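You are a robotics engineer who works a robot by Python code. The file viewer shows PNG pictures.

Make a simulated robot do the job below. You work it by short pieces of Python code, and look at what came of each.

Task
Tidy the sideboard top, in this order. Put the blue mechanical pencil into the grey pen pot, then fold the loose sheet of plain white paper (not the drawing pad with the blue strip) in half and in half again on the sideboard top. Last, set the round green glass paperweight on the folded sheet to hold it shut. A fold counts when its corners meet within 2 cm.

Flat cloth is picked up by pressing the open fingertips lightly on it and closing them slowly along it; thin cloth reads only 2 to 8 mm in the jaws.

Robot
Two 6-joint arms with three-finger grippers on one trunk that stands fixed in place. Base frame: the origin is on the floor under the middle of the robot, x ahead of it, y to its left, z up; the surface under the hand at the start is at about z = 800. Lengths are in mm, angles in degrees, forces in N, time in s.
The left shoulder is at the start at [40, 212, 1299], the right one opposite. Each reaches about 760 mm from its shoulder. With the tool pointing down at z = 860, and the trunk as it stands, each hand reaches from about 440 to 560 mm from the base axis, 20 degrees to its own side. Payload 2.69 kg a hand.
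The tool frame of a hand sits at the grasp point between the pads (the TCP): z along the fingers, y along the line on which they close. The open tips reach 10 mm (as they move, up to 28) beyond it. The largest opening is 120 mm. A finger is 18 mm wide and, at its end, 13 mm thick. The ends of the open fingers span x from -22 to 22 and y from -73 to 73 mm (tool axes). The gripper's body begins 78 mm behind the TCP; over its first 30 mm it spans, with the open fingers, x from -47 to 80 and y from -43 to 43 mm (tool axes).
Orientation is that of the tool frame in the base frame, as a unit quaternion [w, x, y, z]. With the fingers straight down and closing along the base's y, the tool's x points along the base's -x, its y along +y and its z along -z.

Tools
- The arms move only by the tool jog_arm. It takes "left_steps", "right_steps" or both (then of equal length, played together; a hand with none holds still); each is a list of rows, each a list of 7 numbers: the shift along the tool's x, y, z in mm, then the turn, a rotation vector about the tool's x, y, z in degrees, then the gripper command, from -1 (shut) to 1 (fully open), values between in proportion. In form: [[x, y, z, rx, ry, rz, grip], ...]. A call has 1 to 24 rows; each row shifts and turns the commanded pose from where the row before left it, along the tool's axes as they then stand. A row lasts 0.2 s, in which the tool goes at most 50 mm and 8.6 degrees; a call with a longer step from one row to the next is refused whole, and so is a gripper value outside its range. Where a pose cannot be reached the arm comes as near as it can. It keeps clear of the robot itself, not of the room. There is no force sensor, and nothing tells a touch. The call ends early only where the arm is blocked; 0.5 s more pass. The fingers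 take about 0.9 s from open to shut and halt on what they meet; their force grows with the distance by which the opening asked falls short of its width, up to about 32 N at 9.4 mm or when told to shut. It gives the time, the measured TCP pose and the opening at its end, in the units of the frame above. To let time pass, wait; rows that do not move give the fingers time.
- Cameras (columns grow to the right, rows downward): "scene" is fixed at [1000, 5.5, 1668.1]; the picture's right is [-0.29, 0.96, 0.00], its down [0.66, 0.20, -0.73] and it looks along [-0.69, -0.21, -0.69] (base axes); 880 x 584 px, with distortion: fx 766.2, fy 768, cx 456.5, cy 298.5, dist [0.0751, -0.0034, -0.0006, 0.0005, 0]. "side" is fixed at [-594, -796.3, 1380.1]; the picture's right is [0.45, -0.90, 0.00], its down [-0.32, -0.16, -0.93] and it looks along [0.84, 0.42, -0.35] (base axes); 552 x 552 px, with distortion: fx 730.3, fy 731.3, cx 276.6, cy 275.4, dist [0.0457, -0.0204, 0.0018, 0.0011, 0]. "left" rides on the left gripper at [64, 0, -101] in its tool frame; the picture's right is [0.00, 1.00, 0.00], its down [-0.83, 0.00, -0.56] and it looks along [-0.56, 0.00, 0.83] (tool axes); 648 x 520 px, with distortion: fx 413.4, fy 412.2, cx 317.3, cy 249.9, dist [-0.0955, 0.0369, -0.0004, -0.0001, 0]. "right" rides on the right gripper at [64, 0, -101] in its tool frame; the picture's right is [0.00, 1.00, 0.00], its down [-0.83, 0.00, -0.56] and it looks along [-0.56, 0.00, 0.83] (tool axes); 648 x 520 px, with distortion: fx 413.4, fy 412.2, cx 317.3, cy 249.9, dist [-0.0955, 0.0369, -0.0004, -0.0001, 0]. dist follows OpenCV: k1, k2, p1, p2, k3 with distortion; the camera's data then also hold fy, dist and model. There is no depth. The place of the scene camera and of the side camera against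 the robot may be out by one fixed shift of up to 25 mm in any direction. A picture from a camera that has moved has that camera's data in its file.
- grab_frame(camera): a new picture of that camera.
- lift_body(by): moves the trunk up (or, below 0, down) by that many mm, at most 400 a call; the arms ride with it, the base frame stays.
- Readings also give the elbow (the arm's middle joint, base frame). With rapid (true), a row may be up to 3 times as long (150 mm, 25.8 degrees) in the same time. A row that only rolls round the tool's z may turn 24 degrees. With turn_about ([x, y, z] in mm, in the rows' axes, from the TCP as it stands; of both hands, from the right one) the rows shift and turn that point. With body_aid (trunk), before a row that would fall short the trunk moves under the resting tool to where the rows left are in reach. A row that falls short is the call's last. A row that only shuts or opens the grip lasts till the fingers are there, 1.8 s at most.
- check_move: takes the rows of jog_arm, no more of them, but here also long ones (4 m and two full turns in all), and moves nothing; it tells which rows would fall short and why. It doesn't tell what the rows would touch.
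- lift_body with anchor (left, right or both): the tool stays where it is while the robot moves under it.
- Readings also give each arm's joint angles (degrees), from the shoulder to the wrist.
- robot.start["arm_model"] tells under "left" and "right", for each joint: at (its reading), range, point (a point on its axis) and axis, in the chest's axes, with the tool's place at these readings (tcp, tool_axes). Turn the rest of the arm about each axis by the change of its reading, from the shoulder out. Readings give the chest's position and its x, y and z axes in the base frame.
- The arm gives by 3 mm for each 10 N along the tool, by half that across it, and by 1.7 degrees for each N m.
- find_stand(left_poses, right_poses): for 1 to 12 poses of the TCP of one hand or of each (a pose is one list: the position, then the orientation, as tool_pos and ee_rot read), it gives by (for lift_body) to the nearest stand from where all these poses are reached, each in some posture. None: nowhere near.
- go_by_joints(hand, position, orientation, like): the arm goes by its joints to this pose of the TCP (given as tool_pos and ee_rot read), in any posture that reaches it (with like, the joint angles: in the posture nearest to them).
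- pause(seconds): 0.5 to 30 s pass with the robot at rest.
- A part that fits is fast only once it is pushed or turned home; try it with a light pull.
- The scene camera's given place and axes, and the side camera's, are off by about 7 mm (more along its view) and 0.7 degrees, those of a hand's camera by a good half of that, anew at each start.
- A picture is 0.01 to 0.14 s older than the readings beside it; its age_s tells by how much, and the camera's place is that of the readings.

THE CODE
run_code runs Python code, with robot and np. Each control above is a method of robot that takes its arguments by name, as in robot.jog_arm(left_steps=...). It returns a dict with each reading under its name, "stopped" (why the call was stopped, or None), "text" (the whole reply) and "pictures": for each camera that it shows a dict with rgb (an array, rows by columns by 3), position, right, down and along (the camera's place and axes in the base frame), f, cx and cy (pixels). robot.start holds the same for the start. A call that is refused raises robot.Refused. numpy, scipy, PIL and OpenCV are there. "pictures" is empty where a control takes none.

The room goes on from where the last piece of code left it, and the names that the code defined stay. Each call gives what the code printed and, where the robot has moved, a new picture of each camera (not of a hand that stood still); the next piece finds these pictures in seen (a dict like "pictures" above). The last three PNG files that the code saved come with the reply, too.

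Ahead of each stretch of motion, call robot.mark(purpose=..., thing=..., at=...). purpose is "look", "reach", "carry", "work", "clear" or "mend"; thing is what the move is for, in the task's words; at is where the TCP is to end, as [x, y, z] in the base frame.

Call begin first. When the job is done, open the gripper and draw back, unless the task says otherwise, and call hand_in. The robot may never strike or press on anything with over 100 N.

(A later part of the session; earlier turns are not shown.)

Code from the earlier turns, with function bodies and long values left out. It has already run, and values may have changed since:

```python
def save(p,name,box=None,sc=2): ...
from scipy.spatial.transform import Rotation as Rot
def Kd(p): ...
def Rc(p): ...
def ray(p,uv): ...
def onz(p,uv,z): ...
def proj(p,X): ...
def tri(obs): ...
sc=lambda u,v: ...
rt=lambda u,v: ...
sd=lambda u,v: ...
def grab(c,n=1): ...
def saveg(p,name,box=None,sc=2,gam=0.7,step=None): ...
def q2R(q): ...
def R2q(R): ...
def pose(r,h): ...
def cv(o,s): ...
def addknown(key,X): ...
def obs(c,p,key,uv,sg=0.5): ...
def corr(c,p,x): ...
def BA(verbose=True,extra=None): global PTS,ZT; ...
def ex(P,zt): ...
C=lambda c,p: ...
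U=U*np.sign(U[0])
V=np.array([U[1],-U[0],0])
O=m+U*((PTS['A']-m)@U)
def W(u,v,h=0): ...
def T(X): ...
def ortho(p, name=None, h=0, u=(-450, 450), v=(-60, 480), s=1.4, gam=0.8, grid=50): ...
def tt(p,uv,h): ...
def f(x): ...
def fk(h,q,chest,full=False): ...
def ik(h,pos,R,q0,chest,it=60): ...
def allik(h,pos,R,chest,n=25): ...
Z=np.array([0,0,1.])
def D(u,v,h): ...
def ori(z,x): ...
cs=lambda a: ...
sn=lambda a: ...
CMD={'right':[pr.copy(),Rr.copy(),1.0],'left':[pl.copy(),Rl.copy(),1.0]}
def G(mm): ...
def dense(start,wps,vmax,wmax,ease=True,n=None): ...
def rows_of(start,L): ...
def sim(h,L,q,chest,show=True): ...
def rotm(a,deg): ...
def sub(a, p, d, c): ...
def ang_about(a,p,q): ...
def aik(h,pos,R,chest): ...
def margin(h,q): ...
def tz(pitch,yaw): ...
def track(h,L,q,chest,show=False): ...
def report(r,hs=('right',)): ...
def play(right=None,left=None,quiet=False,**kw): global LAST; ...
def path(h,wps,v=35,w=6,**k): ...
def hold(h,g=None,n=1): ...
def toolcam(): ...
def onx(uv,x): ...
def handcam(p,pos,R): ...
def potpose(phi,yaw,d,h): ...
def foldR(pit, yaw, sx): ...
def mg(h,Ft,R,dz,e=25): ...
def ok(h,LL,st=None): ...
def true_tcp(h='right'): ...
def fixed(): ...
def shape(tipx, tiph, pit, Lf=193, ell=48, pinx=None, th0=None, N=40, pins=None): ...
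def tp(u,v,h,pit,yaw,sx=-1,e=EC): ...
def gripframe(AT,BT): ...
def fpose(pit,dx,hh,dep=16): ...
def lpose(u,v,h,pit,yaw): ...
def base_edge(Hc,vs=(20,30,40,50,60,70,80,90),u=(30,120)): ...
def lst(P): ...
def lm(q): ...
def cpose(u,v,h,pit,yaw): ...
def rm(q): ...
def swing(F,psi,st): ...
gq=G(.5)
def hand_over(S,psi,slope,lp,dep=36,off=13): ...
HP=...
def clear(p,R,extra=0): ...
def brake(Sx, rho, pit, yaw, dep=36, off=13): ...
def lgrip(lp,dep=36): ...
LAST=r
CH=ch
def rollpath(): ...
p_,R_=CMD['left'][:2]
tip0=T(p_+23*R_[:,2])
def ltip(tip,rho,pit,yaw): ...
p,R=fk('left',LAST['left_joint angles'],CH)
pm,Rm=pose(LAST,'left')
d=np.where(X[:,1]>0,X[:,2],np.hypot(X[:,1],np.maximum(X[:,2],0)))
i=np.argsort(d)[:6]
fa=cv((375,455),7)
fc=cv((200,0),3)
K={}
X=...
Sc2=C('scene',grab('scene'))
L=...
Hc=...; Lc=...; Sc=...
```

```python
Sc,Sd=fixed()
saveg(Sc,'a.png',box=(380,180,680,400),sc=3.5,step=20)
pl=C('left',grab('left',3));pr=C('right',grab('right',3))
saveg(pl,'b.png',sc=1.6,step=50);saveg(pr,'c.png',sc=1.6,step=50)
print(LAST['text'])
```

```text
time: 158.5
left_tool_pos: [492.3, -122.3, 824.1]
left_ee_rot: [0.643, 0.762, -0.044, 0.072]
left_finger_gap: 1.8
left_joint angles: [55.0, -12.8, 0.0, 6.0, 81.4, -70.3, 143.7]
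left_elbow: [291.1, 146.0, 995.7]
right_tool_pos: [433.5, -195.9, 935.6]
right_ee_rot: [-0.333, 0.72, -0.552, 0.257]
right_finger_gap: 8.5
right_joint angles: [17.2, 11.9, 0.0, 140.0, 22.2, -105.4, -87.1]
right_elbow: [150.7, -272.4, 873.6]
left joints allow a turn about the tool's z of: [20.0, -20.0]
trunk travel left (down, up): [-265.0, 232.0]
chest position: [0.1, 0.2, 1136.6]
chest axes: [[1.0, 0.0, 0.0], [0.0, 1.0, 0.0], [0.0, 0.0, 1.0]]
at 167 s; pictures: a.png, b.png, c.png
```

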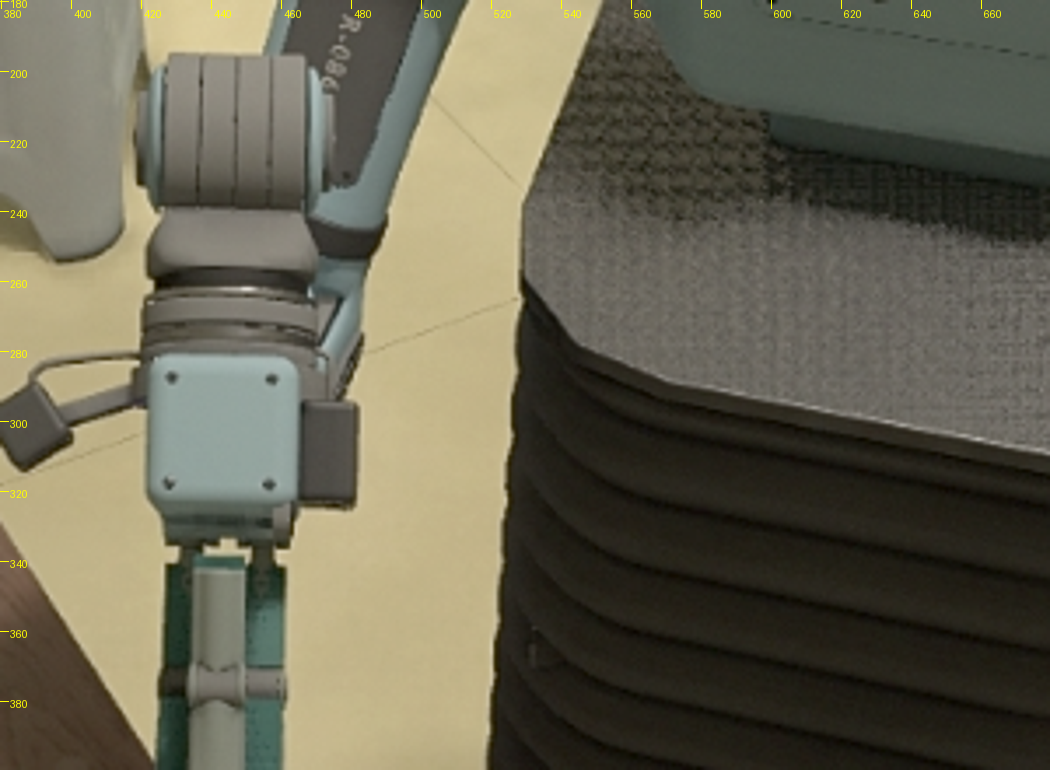

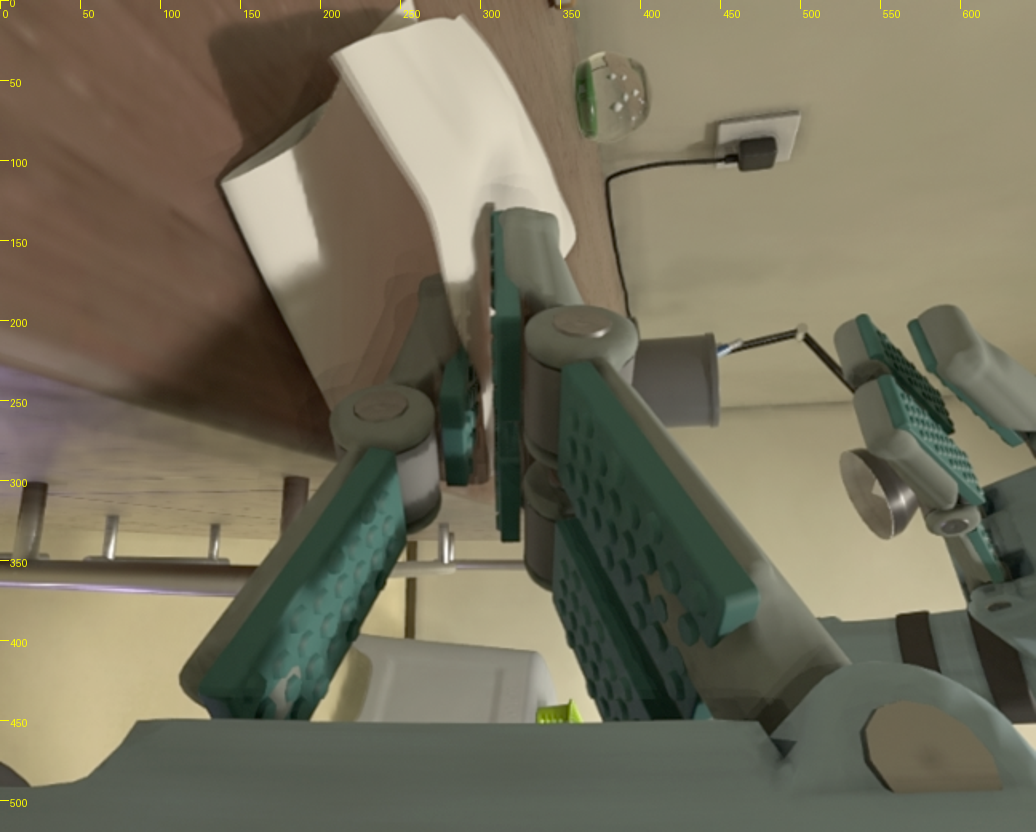

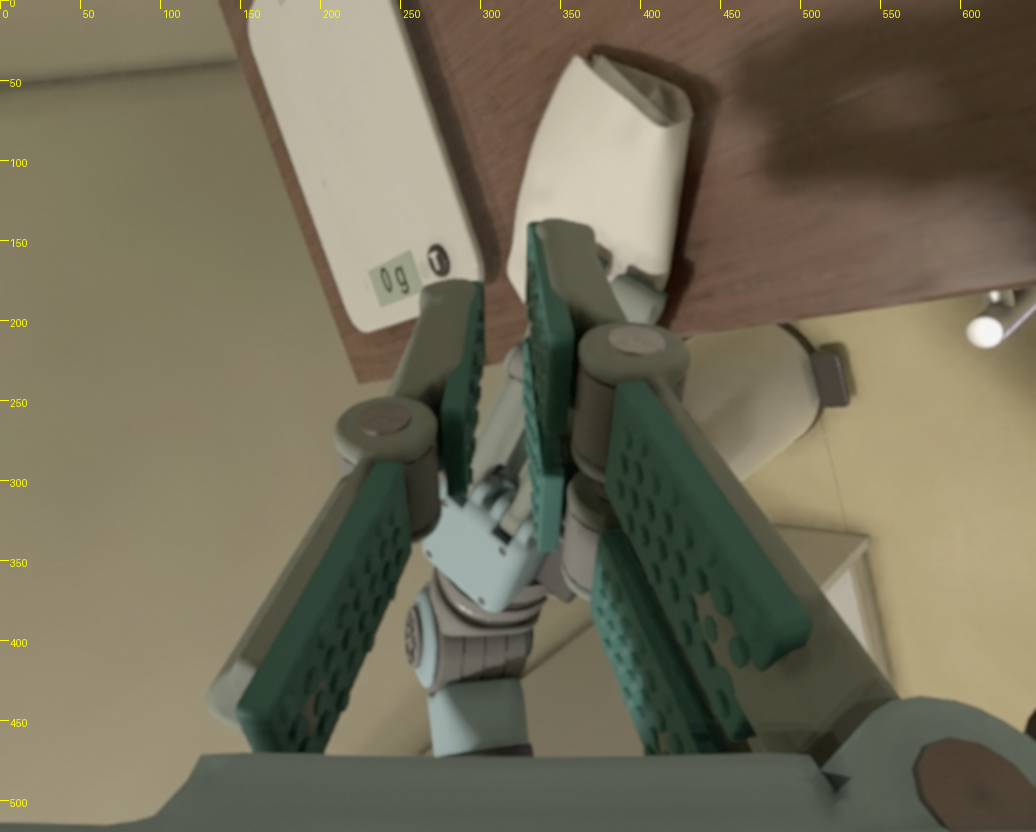

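```python
print(proj(Sc,W(183,60,0)))
saveg(Sc,'a.png',sc=1.3,step=50)
x,y=[int(a) for a in np.ravel(proj(Sc,W(183,60,0)))]
saveg(Sc,'b.png',box=(x-110,y-100,x+110,min(y+70,584)),sc=4.5,step=20)
P=ltip((171,36,19.5),174,5,-37);L=path('left',[P],n=5);print(ok('left',L),clear(*P))
```

```text
[[450.9 524.6]]
(True, 'every row is in reach') 4.588368840722637
at 170 s; pictures: scene, side, a.png, b.png
```

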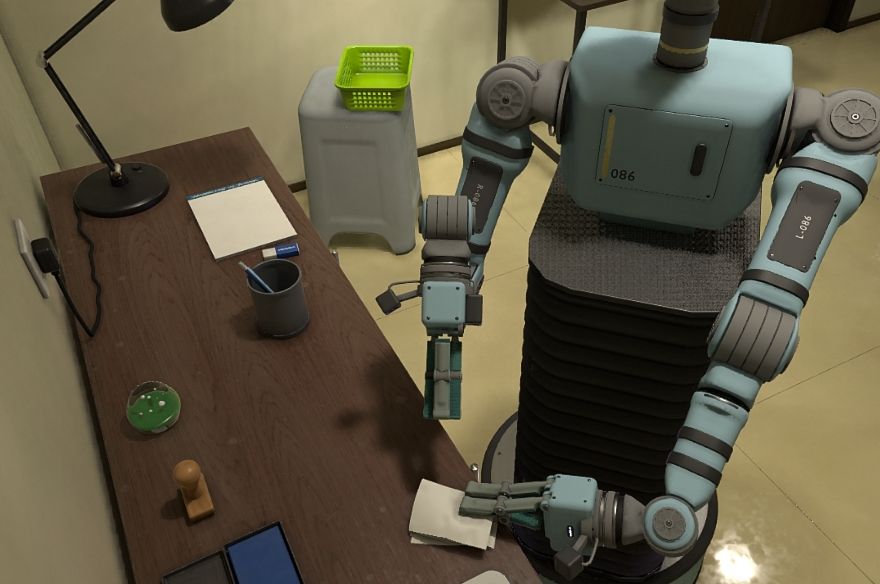

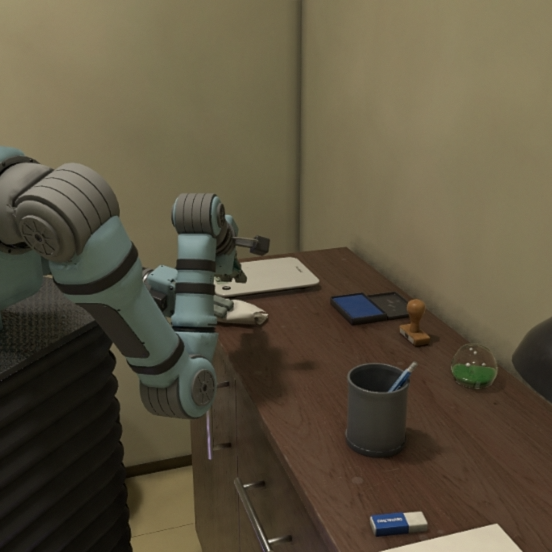

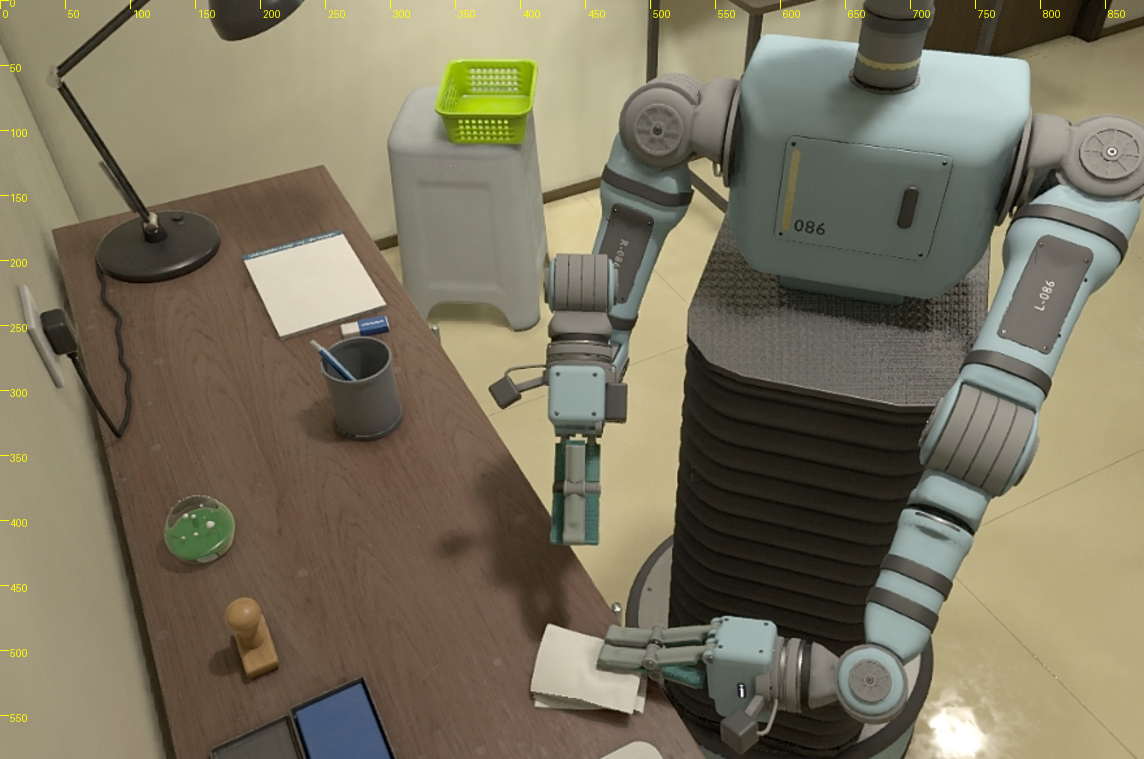

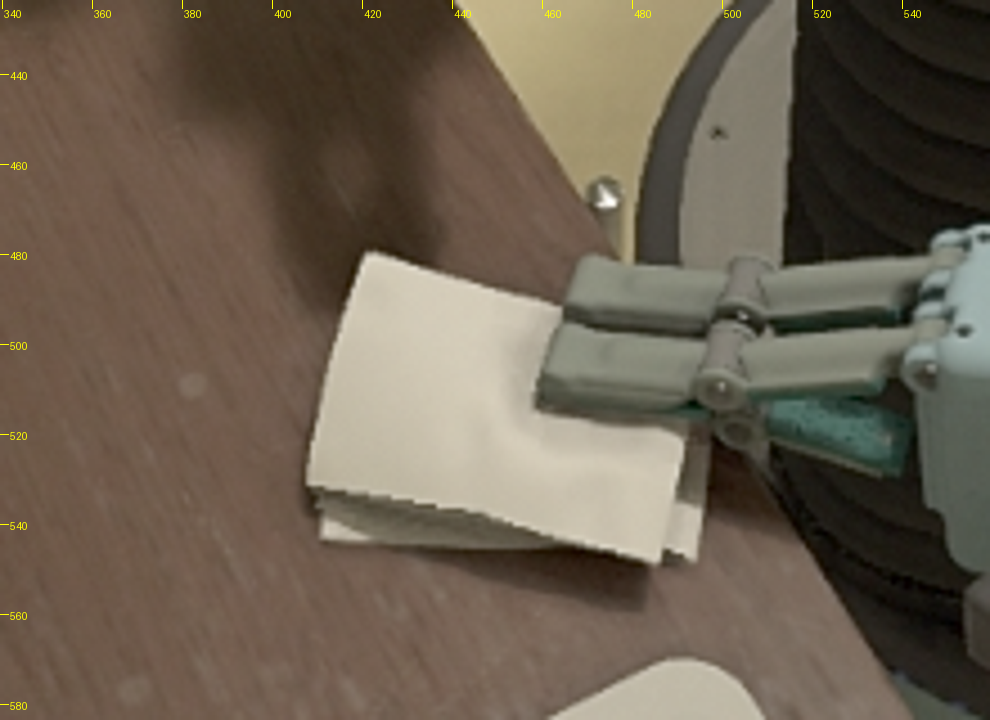

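```python
robot.mark(purpose='work',thing='loose sheet of plain white paper',at=[float(a) for a in P[0]])
play(left=L)
Sc,Sd=fixed()
saveg(Sc,'a.png',box=(x-110,y-100,x+110,584),sc=4.5,step=20)
pl=C('left',grab('left',3));pr=C('right',grab('right',3))
saveg(pl,'b.png',box=(100,0,420,330),sc=3,step=20);saveg(pr,'c.png',box=(280,0,480,240),sc=4,step=20)
```

```text
left t 171.3 uvh [183.8  16.1  25.3] err(uvh) [-0.9 -1.6  3.8] rot err [ 3.1 -0.5  0.4] gap 1.8 q [37.4, -14.4, 0.0, 39.4, 74.2, -69.1, 163.3] stopped None
at 172 s; pictures: scene, left, side, a.png, b.png, c.png
```

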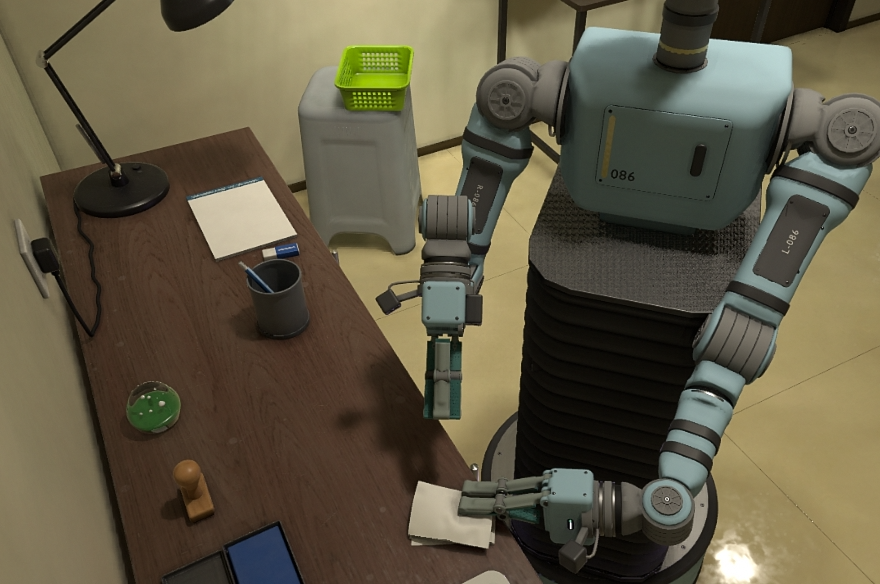

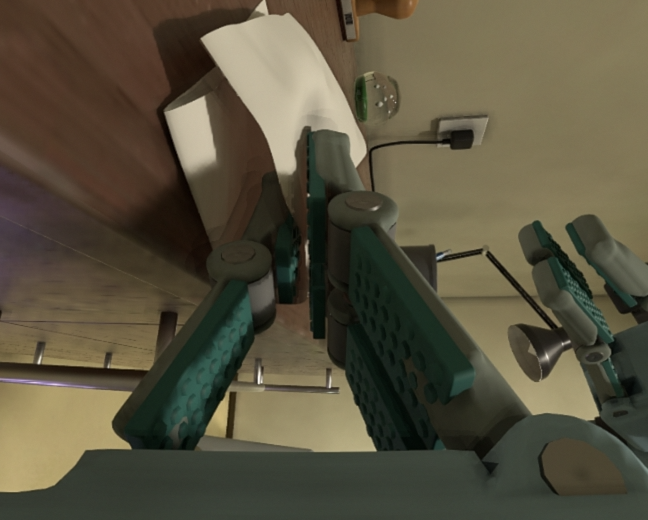

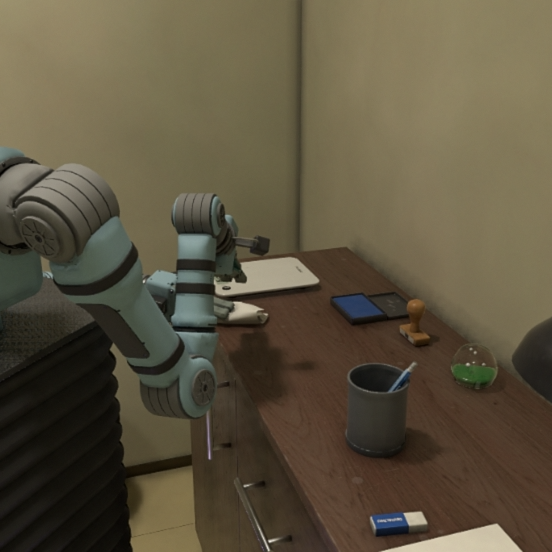

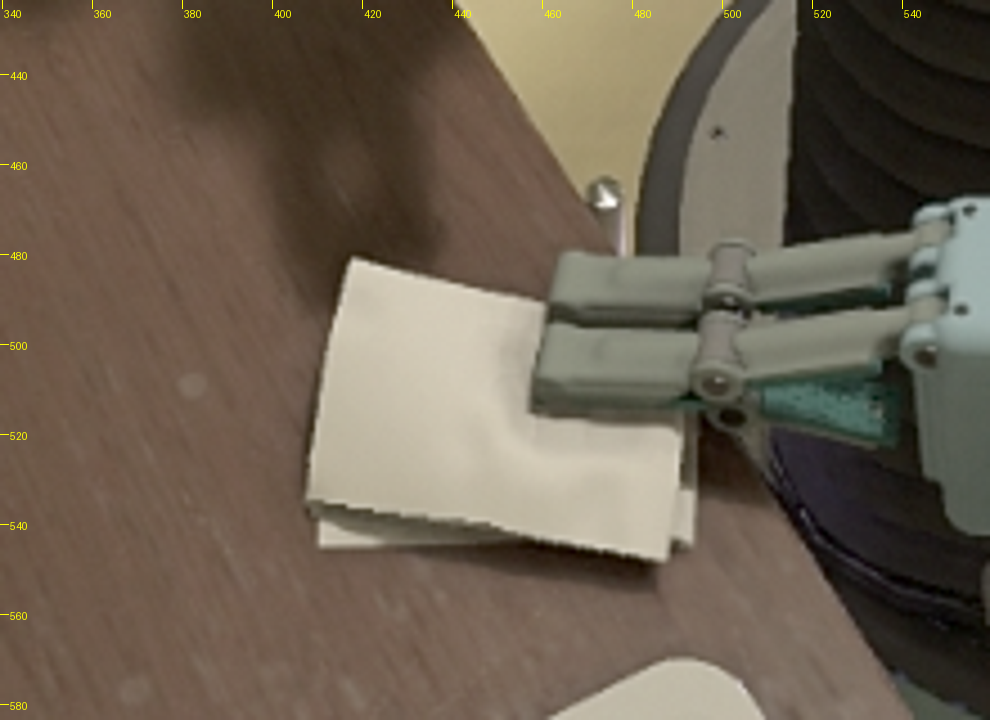

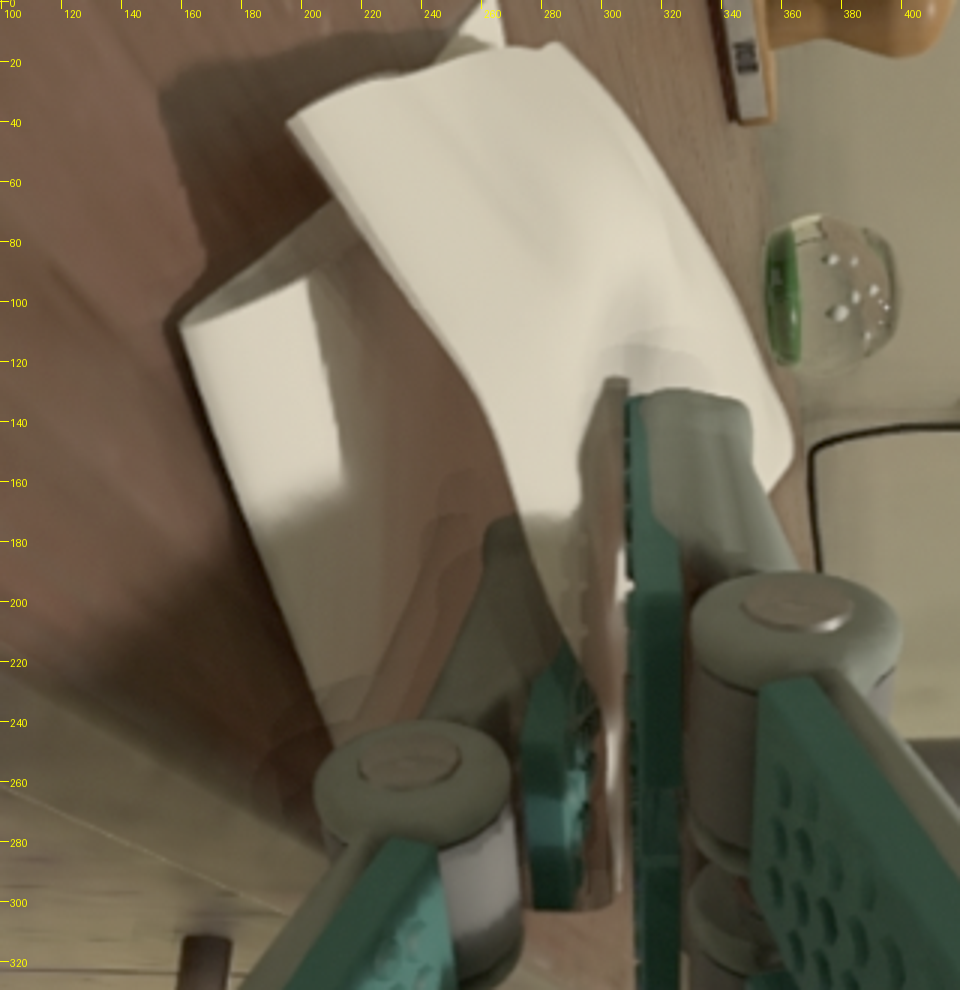

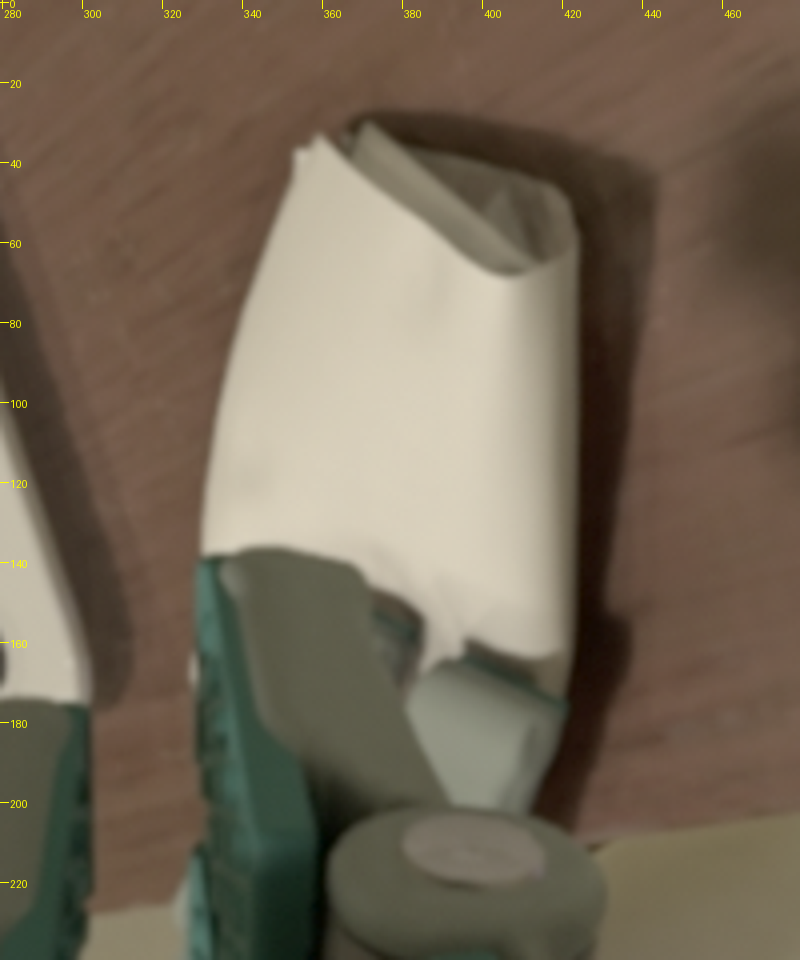

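```python
p_,R_=pose(LAST,'left');print(T(p_),clear(p_,R_),np.degrees(np.arcsin(-R_[2,2])))
old=ltip((174,35,20),171,6,-42.5);print(T(old[0]))
def TT(obs):
    X,e=tri(obs);return T(X).round(1),e
def px(x,y,box,sc): return (box[0]+x/sc-.5,box[1]+y/sc-.5)
bs=(x-110,y-100);bl=(100,0);br=(280,0)
print('flap spine',TT([(Sc,px(668,561,bs,4.5)),(pl,px(287,122,bl,3))]))
print('base spine',TT([(Sc,px(693,548,bs,4.5)),(pl,px(181,325,bl,3))]))
print('flap open outer',TT([(Sc,px(307,499,bs,4.5)),(pl,px(558,42,bl,3)),(pr,px(320,133,br,4))]))
print('flap open inner',TT([(Sc,px(308,516,bs,4.5)),(pr,px(367,121,br,4))]))
print('base open',TT([(Sc,px(319,547,bs,4.5)),(pr,px(294,150,br,4))]))
print('fold open',TT([(Sc,px(352,258,bs,4.5)),(pr,px(570,255,br,4))]))
saveg(Sd,'a.png',box=(190,270,290,340),sc=9,step=10)
saveg(pr,'b.png',box=(340,15,440,85),sc=9,step=10)
saveg(Sc,'c.png',box=(395,515,505,560),sc=9,step=10)
```

```text
[183.8  16.1  25.3] 7.100433908517857 8.037974655032782
[189.5  18.1  22.4]
flap spine (array([236.7,  37.5,  11.8]), [1.3, 1.3])
base spine (array([231.7,  26.5,   2.7]), [1.9, 1.9])
flap open outer (array([174.1, 114.1,   8.6]), [1.1, 1.8, 2.3])
flap open inner (array([172.9, 114.1,  -3. ]), [0.7, 0.7])
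base open (array([185. , 115.8,   1. ]), [1.1, 1.1])
fold open (array([123.2,  75.8,  27.5]), [0.4, 0.4])
at 172 s; pictures: a.png, b.png, c.png
```

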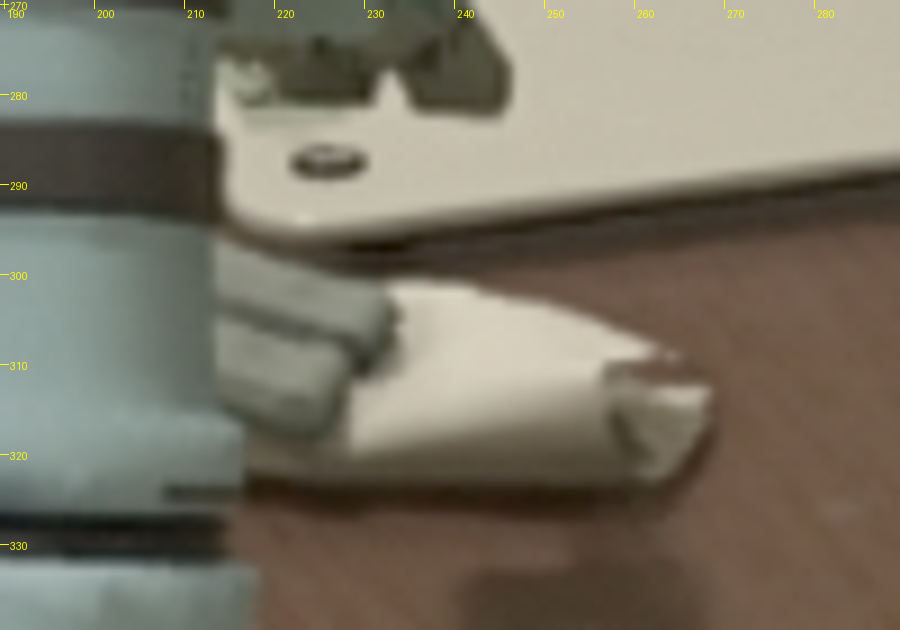

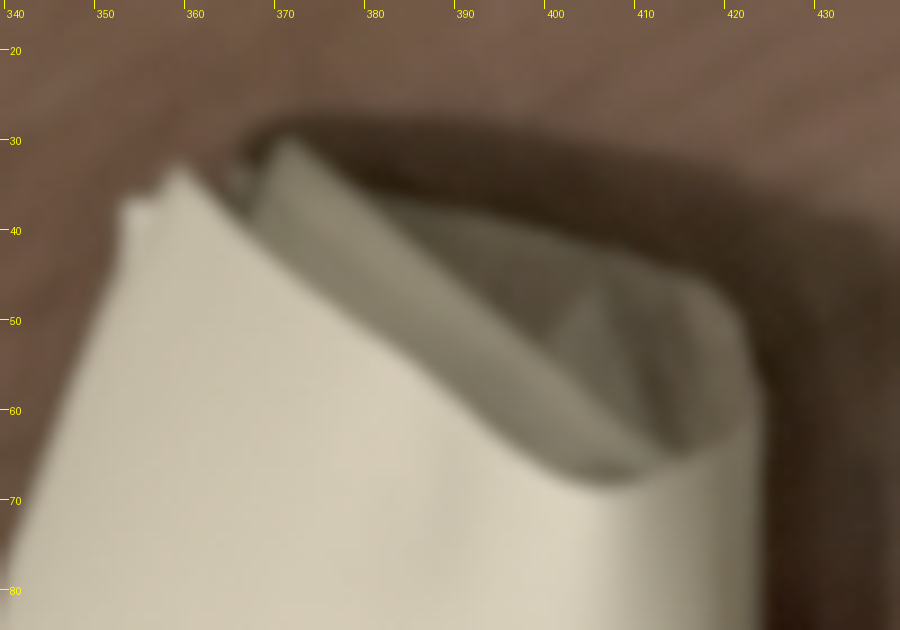

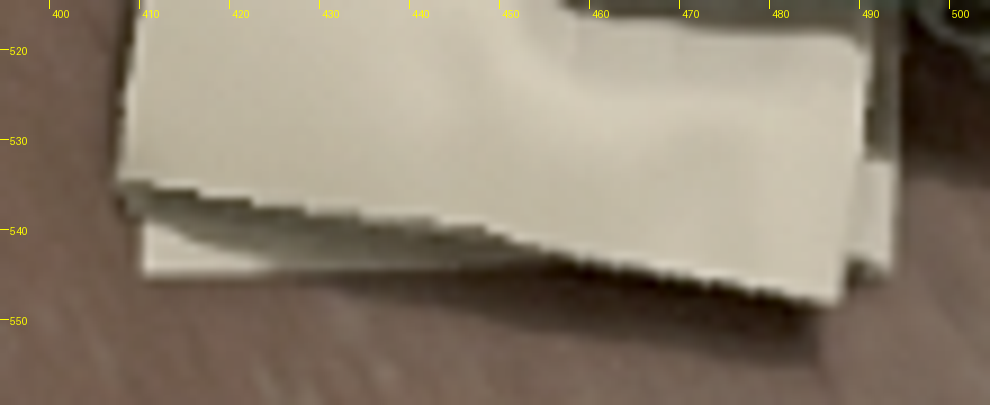

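```python
p_,R_=pose(LAST,'left')
CMD['left']=[(p_+ (CMD['left'][0]+D(0.9,-3.2,4.4)))/2,R_.copy(),gq]
print(T(CMD['left'][0]),T(CMD['left'][0]+23*R_[:,2]))
z=R_[:,2];print('yaw',np.degrees(np.arctan2(z@U,z@V)),'pitch',np.degrees(np.arcsin(-z[2])),'x',T(O+R_[:,0]).round(2), R_[:,0]@Z)
def moved(dyaw,new,old=(236.7,37.5),dh=0,dp=0):
    p,R=CMD['left'][:2];c=W(*old,0);Q=Rot.from_rotvec(np.cross(V,U)*np.radians(dyaw)).as_matrix()
    p2=W(*new,0)+Q@(p-c)+dh*Z;R2=Q@R
    if dp:
        t=p2+23*R2[:,2];ax=np.cross(R2[:,2],-Z);ax/=np.linalg.norm(ax);R2=Rot.from_rotvec(ax*np.radians(dp)).as_matrix()@R2;p2=t-23*R2[:,2]
    return p2,R2
for dy,new,dh,dp in [(8.7,(234.5,28.5),-1.5,0),(8.7,(234.5,28.5),-1.5,-3),(6,(235,31),-1.5,0),(6,(237,31),-1.5,-3),(4,(236,33),-1.5,0),(3,(237,34),-1.5,-3),(8.7,(240,28.5),-1.5,-3)]:
    P=moved(dy,new,dh=dh,dp=dp);L=path('left',[P],n=5);o=ok('left',L)
    print(dy,new,dp,T(P[0]),round(clear(*P),1),o[0],o[1][:400])
```

```text
[184.8  15.3  25.6] [171.2  33.6  22.4]
yaw -36.48345198350165 pitch 8.037974655032782 x [0.8 0.6 0.1] 0.11983578059695973
8.7 (234.5, 28.5) 0 [179.8  14.4  24.1] 5.9 True every row is in reach
8.7 (234.5, 28.5) -3 [179.9  14.3  22.9] 5.8 True every row is in reach
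6 (235, 31) 0 [181.   14.4  24.1] 5.9 True every row is in reach
6 (237, 31) -3 [183.1  14.3  22.9] 5.8 True every row is in reach
4 (236, 33) 0 [182.6  14.5  24.1] 5.9 True every row is in reach
3 (237, 34) -3 [184.1  14.5  22.9] 5.8 True every row is in reach
8.7 (240, 28.5) -3 [185.4  14.3  22.9] 5.8 True every row is in reach
at 175 s; pictures: scene, side
```

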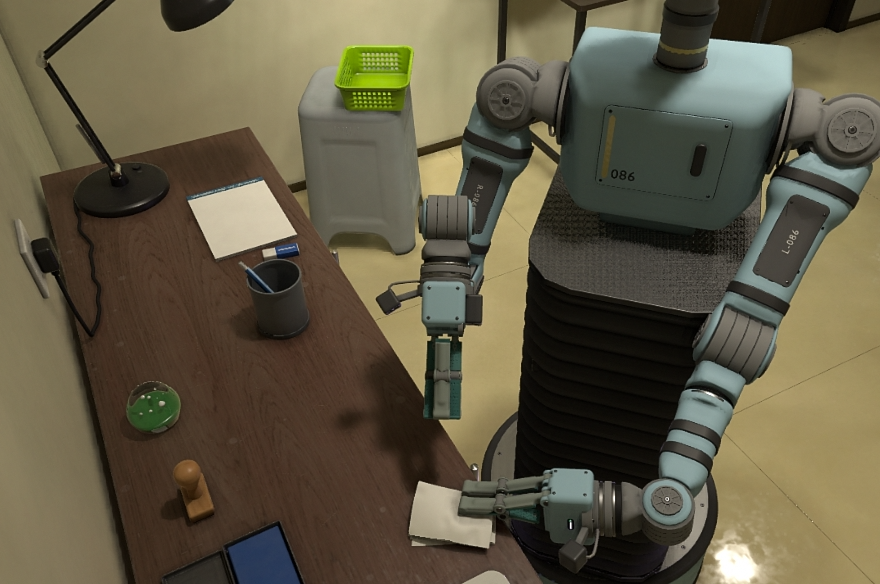

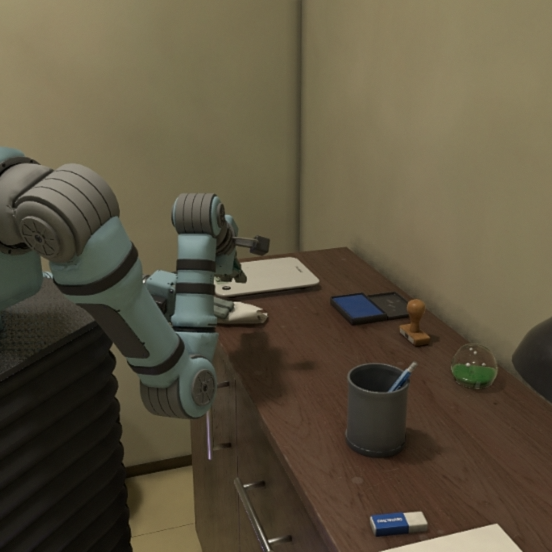

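```python
for uv in [(172,86),(150,70),(135,72)]:
  for pit in (35,45,55):
    for yaw in (45,60,75):
        P1=cpose(*uv,40,pit,yaw);P2=cpose(*uv,4,pit,yaw)
        L=path('right',[P1,P2]);o=ok('right',L);print(uv,pit,yaw,o[0],len(L),o[1][:160] if not o[0] else '',round(clear(*P2),1))
```

```text
(172, 86) 35 45 True 6  2.4
(172, 86) 35 60 True 6  2.4
(172, 86) 35 75 True 6  2.4
(172, 86) 45 45 True 6  2.4
(172, 86) 45 60 True 6  2.4
(172, 86) 45 75 True 6  2.4
(172, 86) 55 45 True 7  2.5
(172, 86) 55 60 True 6  2.5
(172, 86) 55 75 True 7  2.5
(150, 70) 35 45 True 6  2.4
(150, 70) 35 60 True 6  2.4
(150, 70) 35 75 True 6  2.4
(150, 70) 45 45 True 6  2.4
(150, 70) 45 60 True 6  2.4
(150, 70) 45 75 True 6  2.4
(150, 70) 55 45 True 7  2.5
(150, 70) 55 60 True 6  2.5
(150, 70) 55 75 True 7  2.5
(135, 72) 35 45 True 6  2.4
(135, 72) 35 60 True 6  2.4
(135, 72) 35 75 True 6  2.4
(135, 72) 45 45 True 6  2.4
(135, 72) 45 60 True 6  2.4
(135, 72) 45 75 True 6  2.4
(135, 72) 55 45 True 7  2.5
(135, 72) 55 60 True 6  2.5
(135, 72) 55 75 True 7  2.5
at 178 s; pictures: scene, side
```

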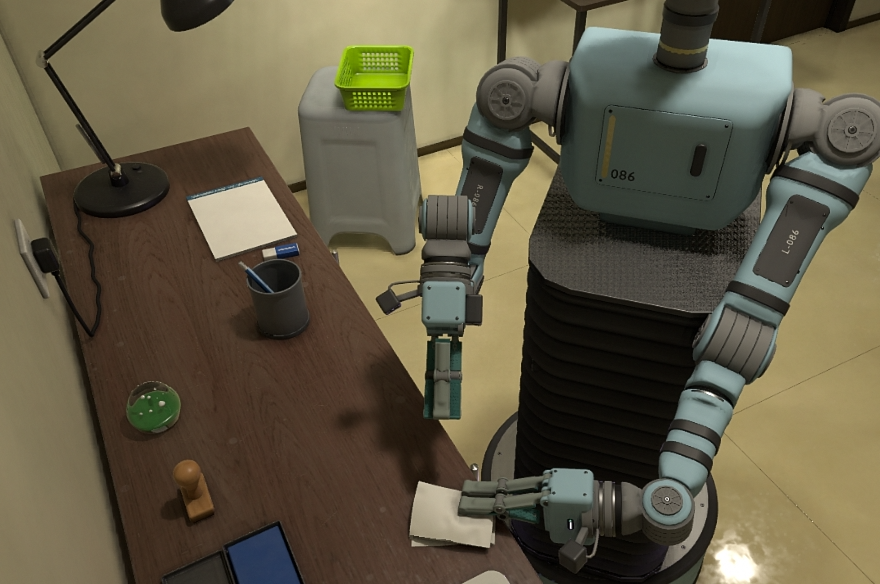

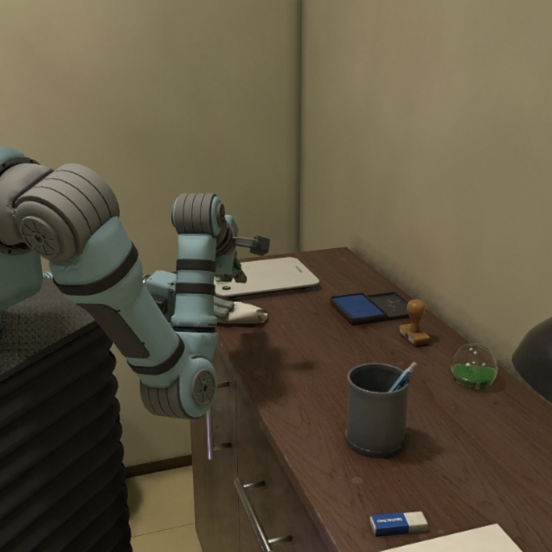

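```python
P=moved(8.7,(235.5,29),dh=-1.5,dp=0)
PR=cpose(166,84,42,42,60)
robot.mark(purpose='work',thing='loose sheet of plain white paper',at=[float(a) for a in P[0]])
Lr=path('right',[PR],n=7);Ll=path('left',[P],n=7)
play(right=Lr,left=Ll)
def look():
    global Sc,Sd,pl,pr
    Sc,Sd=fixed();pl=C('left',grab('left',3));pr=C('right',grab('right',3))
look()
saveg(Sc,'a.png',box=(380,460,540,570),sc=6,step=20)
saveg(pl,'b.png',box=(100,0,420,330),sc=3,step=20);saveg(pr,'c.png',box=(200,0,520,300),sc=3,step=20)
```

```text
right t 179.6 uvh [160.   78.9  66.3] err(uvh) [ 0.8 -1.1  0.1] rot err [-0.1  0.1  0.2] gap 8.5 q [19.3, 5.1, 0.0, 113.0, 15.8, -85.1, -99.2] stopped None
left t 179.6 uvh [183.7  15.6  25.9] err(uvh) [2.9 0.6 1.8] rot err [ 0.   0.1 -6.8] gap 2.4 q [34.6, -15.0, 0.0, 44.7, 72.5, -67.9, 166.1] stopped None
at 180 s; pictures: scene, right, side, a.png, b.png, c.png
```

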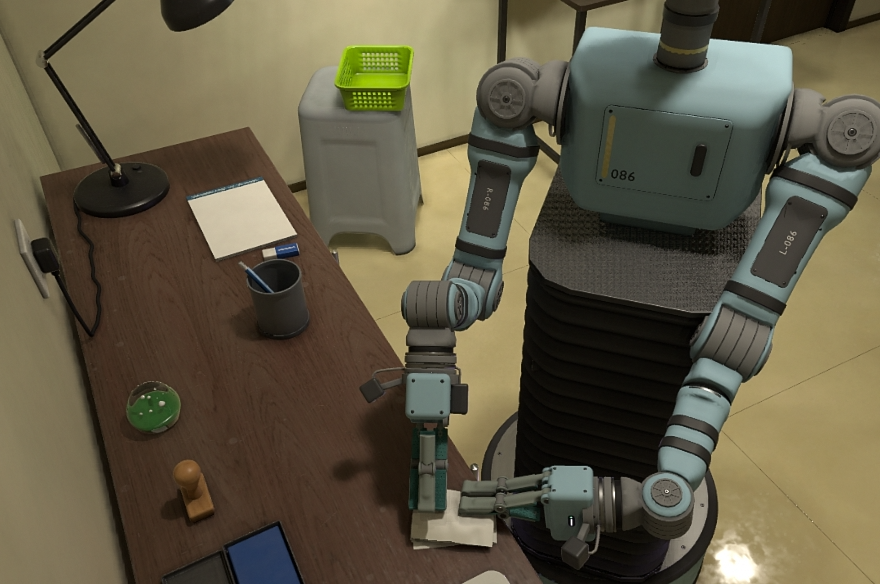

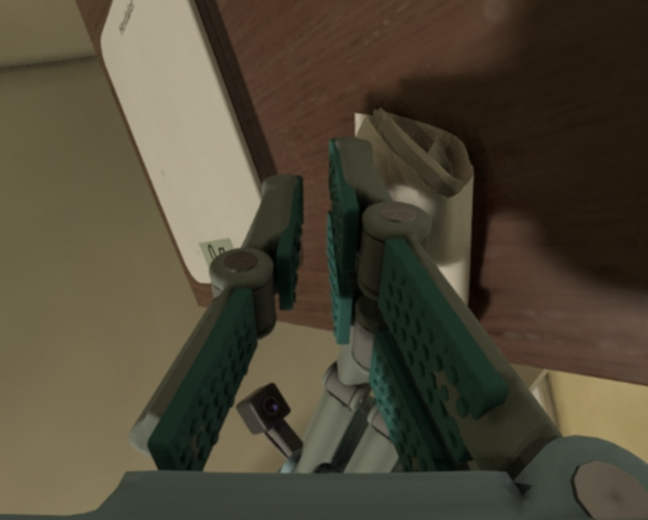

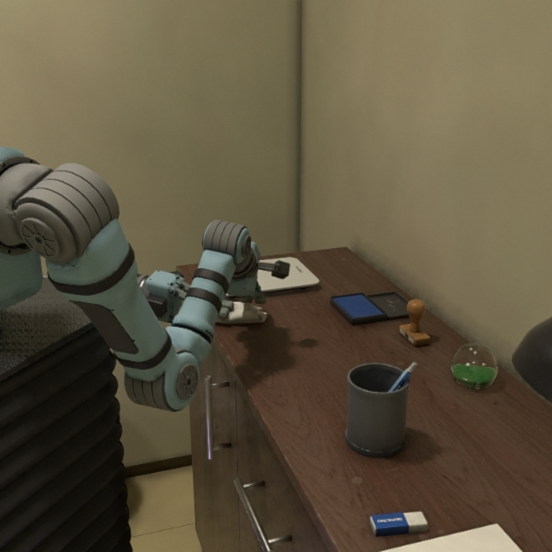

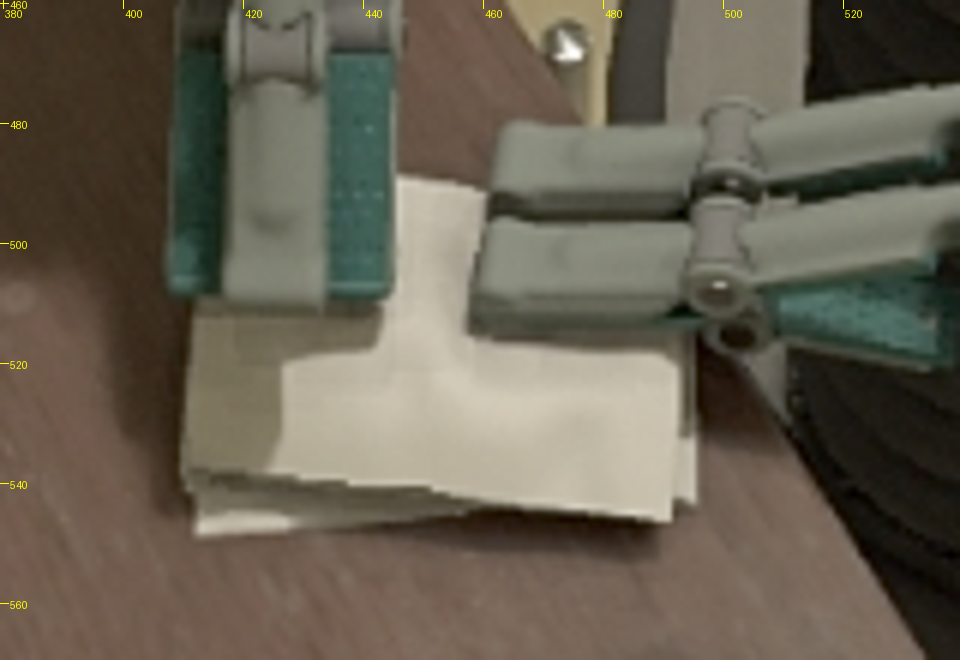

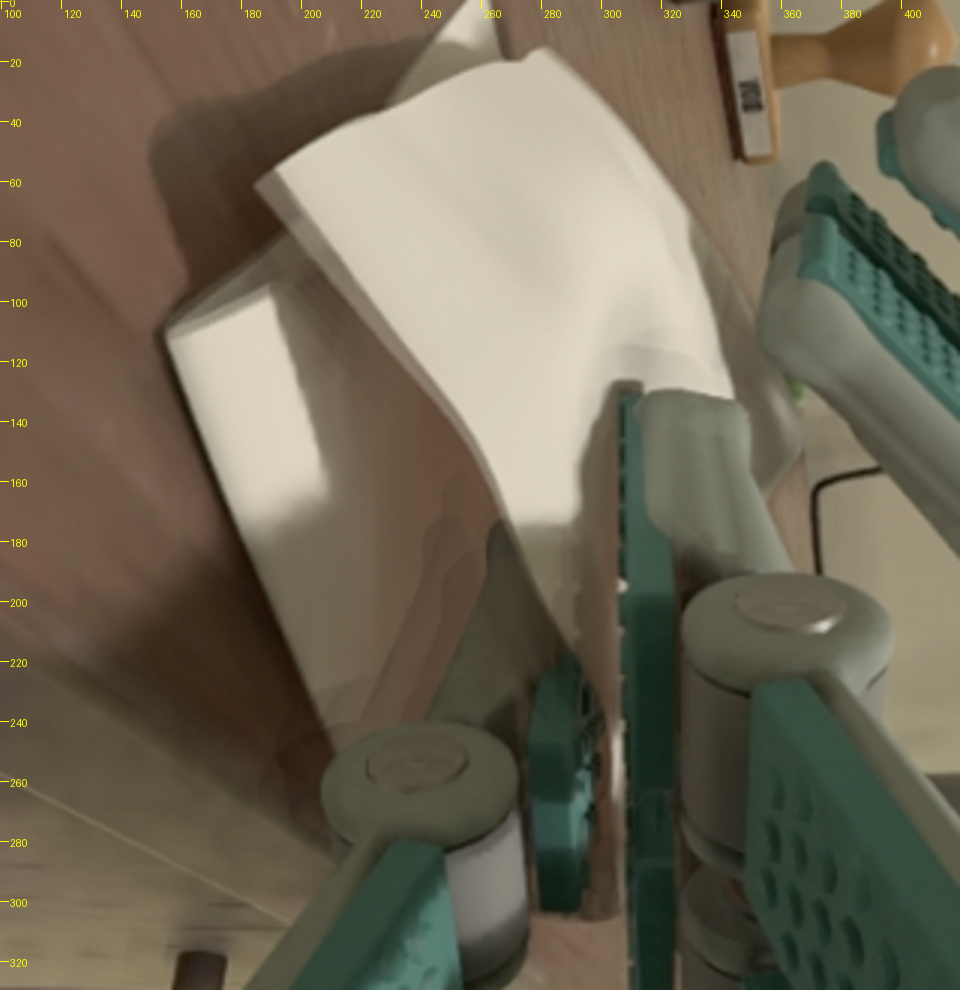

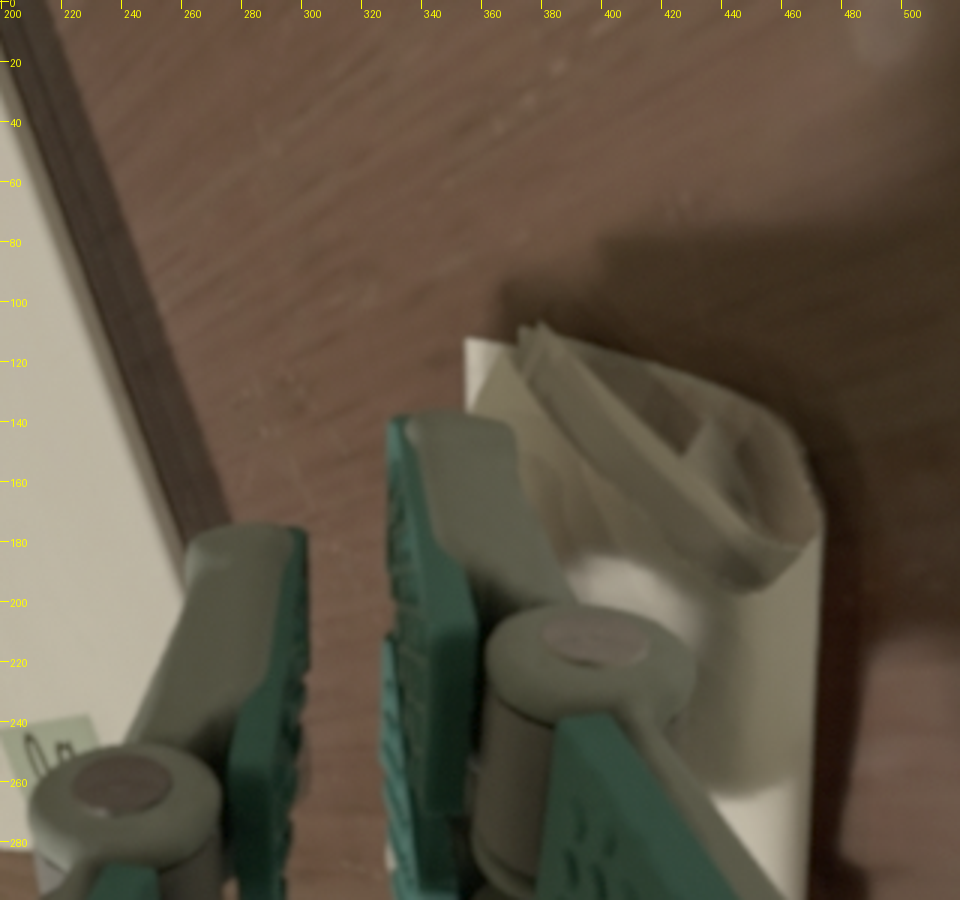

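```python
print(LAST['text'])
bs=(380,460);bl=(100,0);br=(200,0)
print('flap spine',TT([(Sc,px(671,521,bs,6)),(pl,px(256,186,bl,3))]))
print('base spine',TT([(Sc,px(696,504,bs,6)),(pl,px(166,337,bl,3))]))
print('flap open outer',TT([(Sc,px(183,467,bs,6)),(pl,px(545,47,bl,3)),(pr,px(505,357,br,3))]))
print('flap open inner',TT([(Sc,px(186,490,bs,6)),(pr,px(540,322,br,3))]))
print('base open',TT([(Sc,px(196,536,bs,6)),(pr,px(466,339,br,3))]))
saveg(pr,'a.png',box=(345,95,485,215),sc=7,step=10,gam=.5)
saveg(Sc,'b.png',box=(400,515,505,560),sc=9,step=10)
```

```text
time: 179.6
left_tool_pos: [488.0, -127.5, 823.2]
left_ee_rot: [0.648, 0.755, 0.023, 0.098]
left_finger_gap: 2.4
left_joint angles: [34.6, -15.0, 0.0, 44.7, 72.5, -67.9, 166.1]
left_elbow: [222.3, 137.4, 918.7]
right_tool_pos: [516.0, -189.1, 863.6]
right_ee_rot: [-0.322, 0.726, -0.555, 0.247]
right_finger_gap: 8.5
right_joint angles: [19.3, 5.1, 0.0, 113.0, 15.8, -85.1, -99.2]
right_elbow: [163.7, -238.1, 871.3]
left joints allow a turn about the tool's z of: [330.0, 0.0]
right joints allow a turn about the tool's z of: [270.0, -70.0]
trunk travel left (down, up): [-265.0, 232.0]
chest position: [-0.2, -0.1, 1138.0]
chest axes: [[1.0, 0.0, 0.0001], [0.0, 1.0, 0.0002], [-0.0001, -0.0002, 1.0]]
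flap spine (array([236. ,  32.4,  10.6]), [1.4, 1.4])
base spine (array([231.8,  23.9,   3.5]), [1.3, 1.3])
flap open outer (array([179.6, 111.9,   9.1]), [2.6, 1.2, 3.3])
flap open inner (array([179.5, 113.1,  -0.3]), [1.2, 1.2])
base open (array([191. , 115.5,   2.1]), [1.8, 1.8])
at 180 s; pictures: a.png, b.png
```

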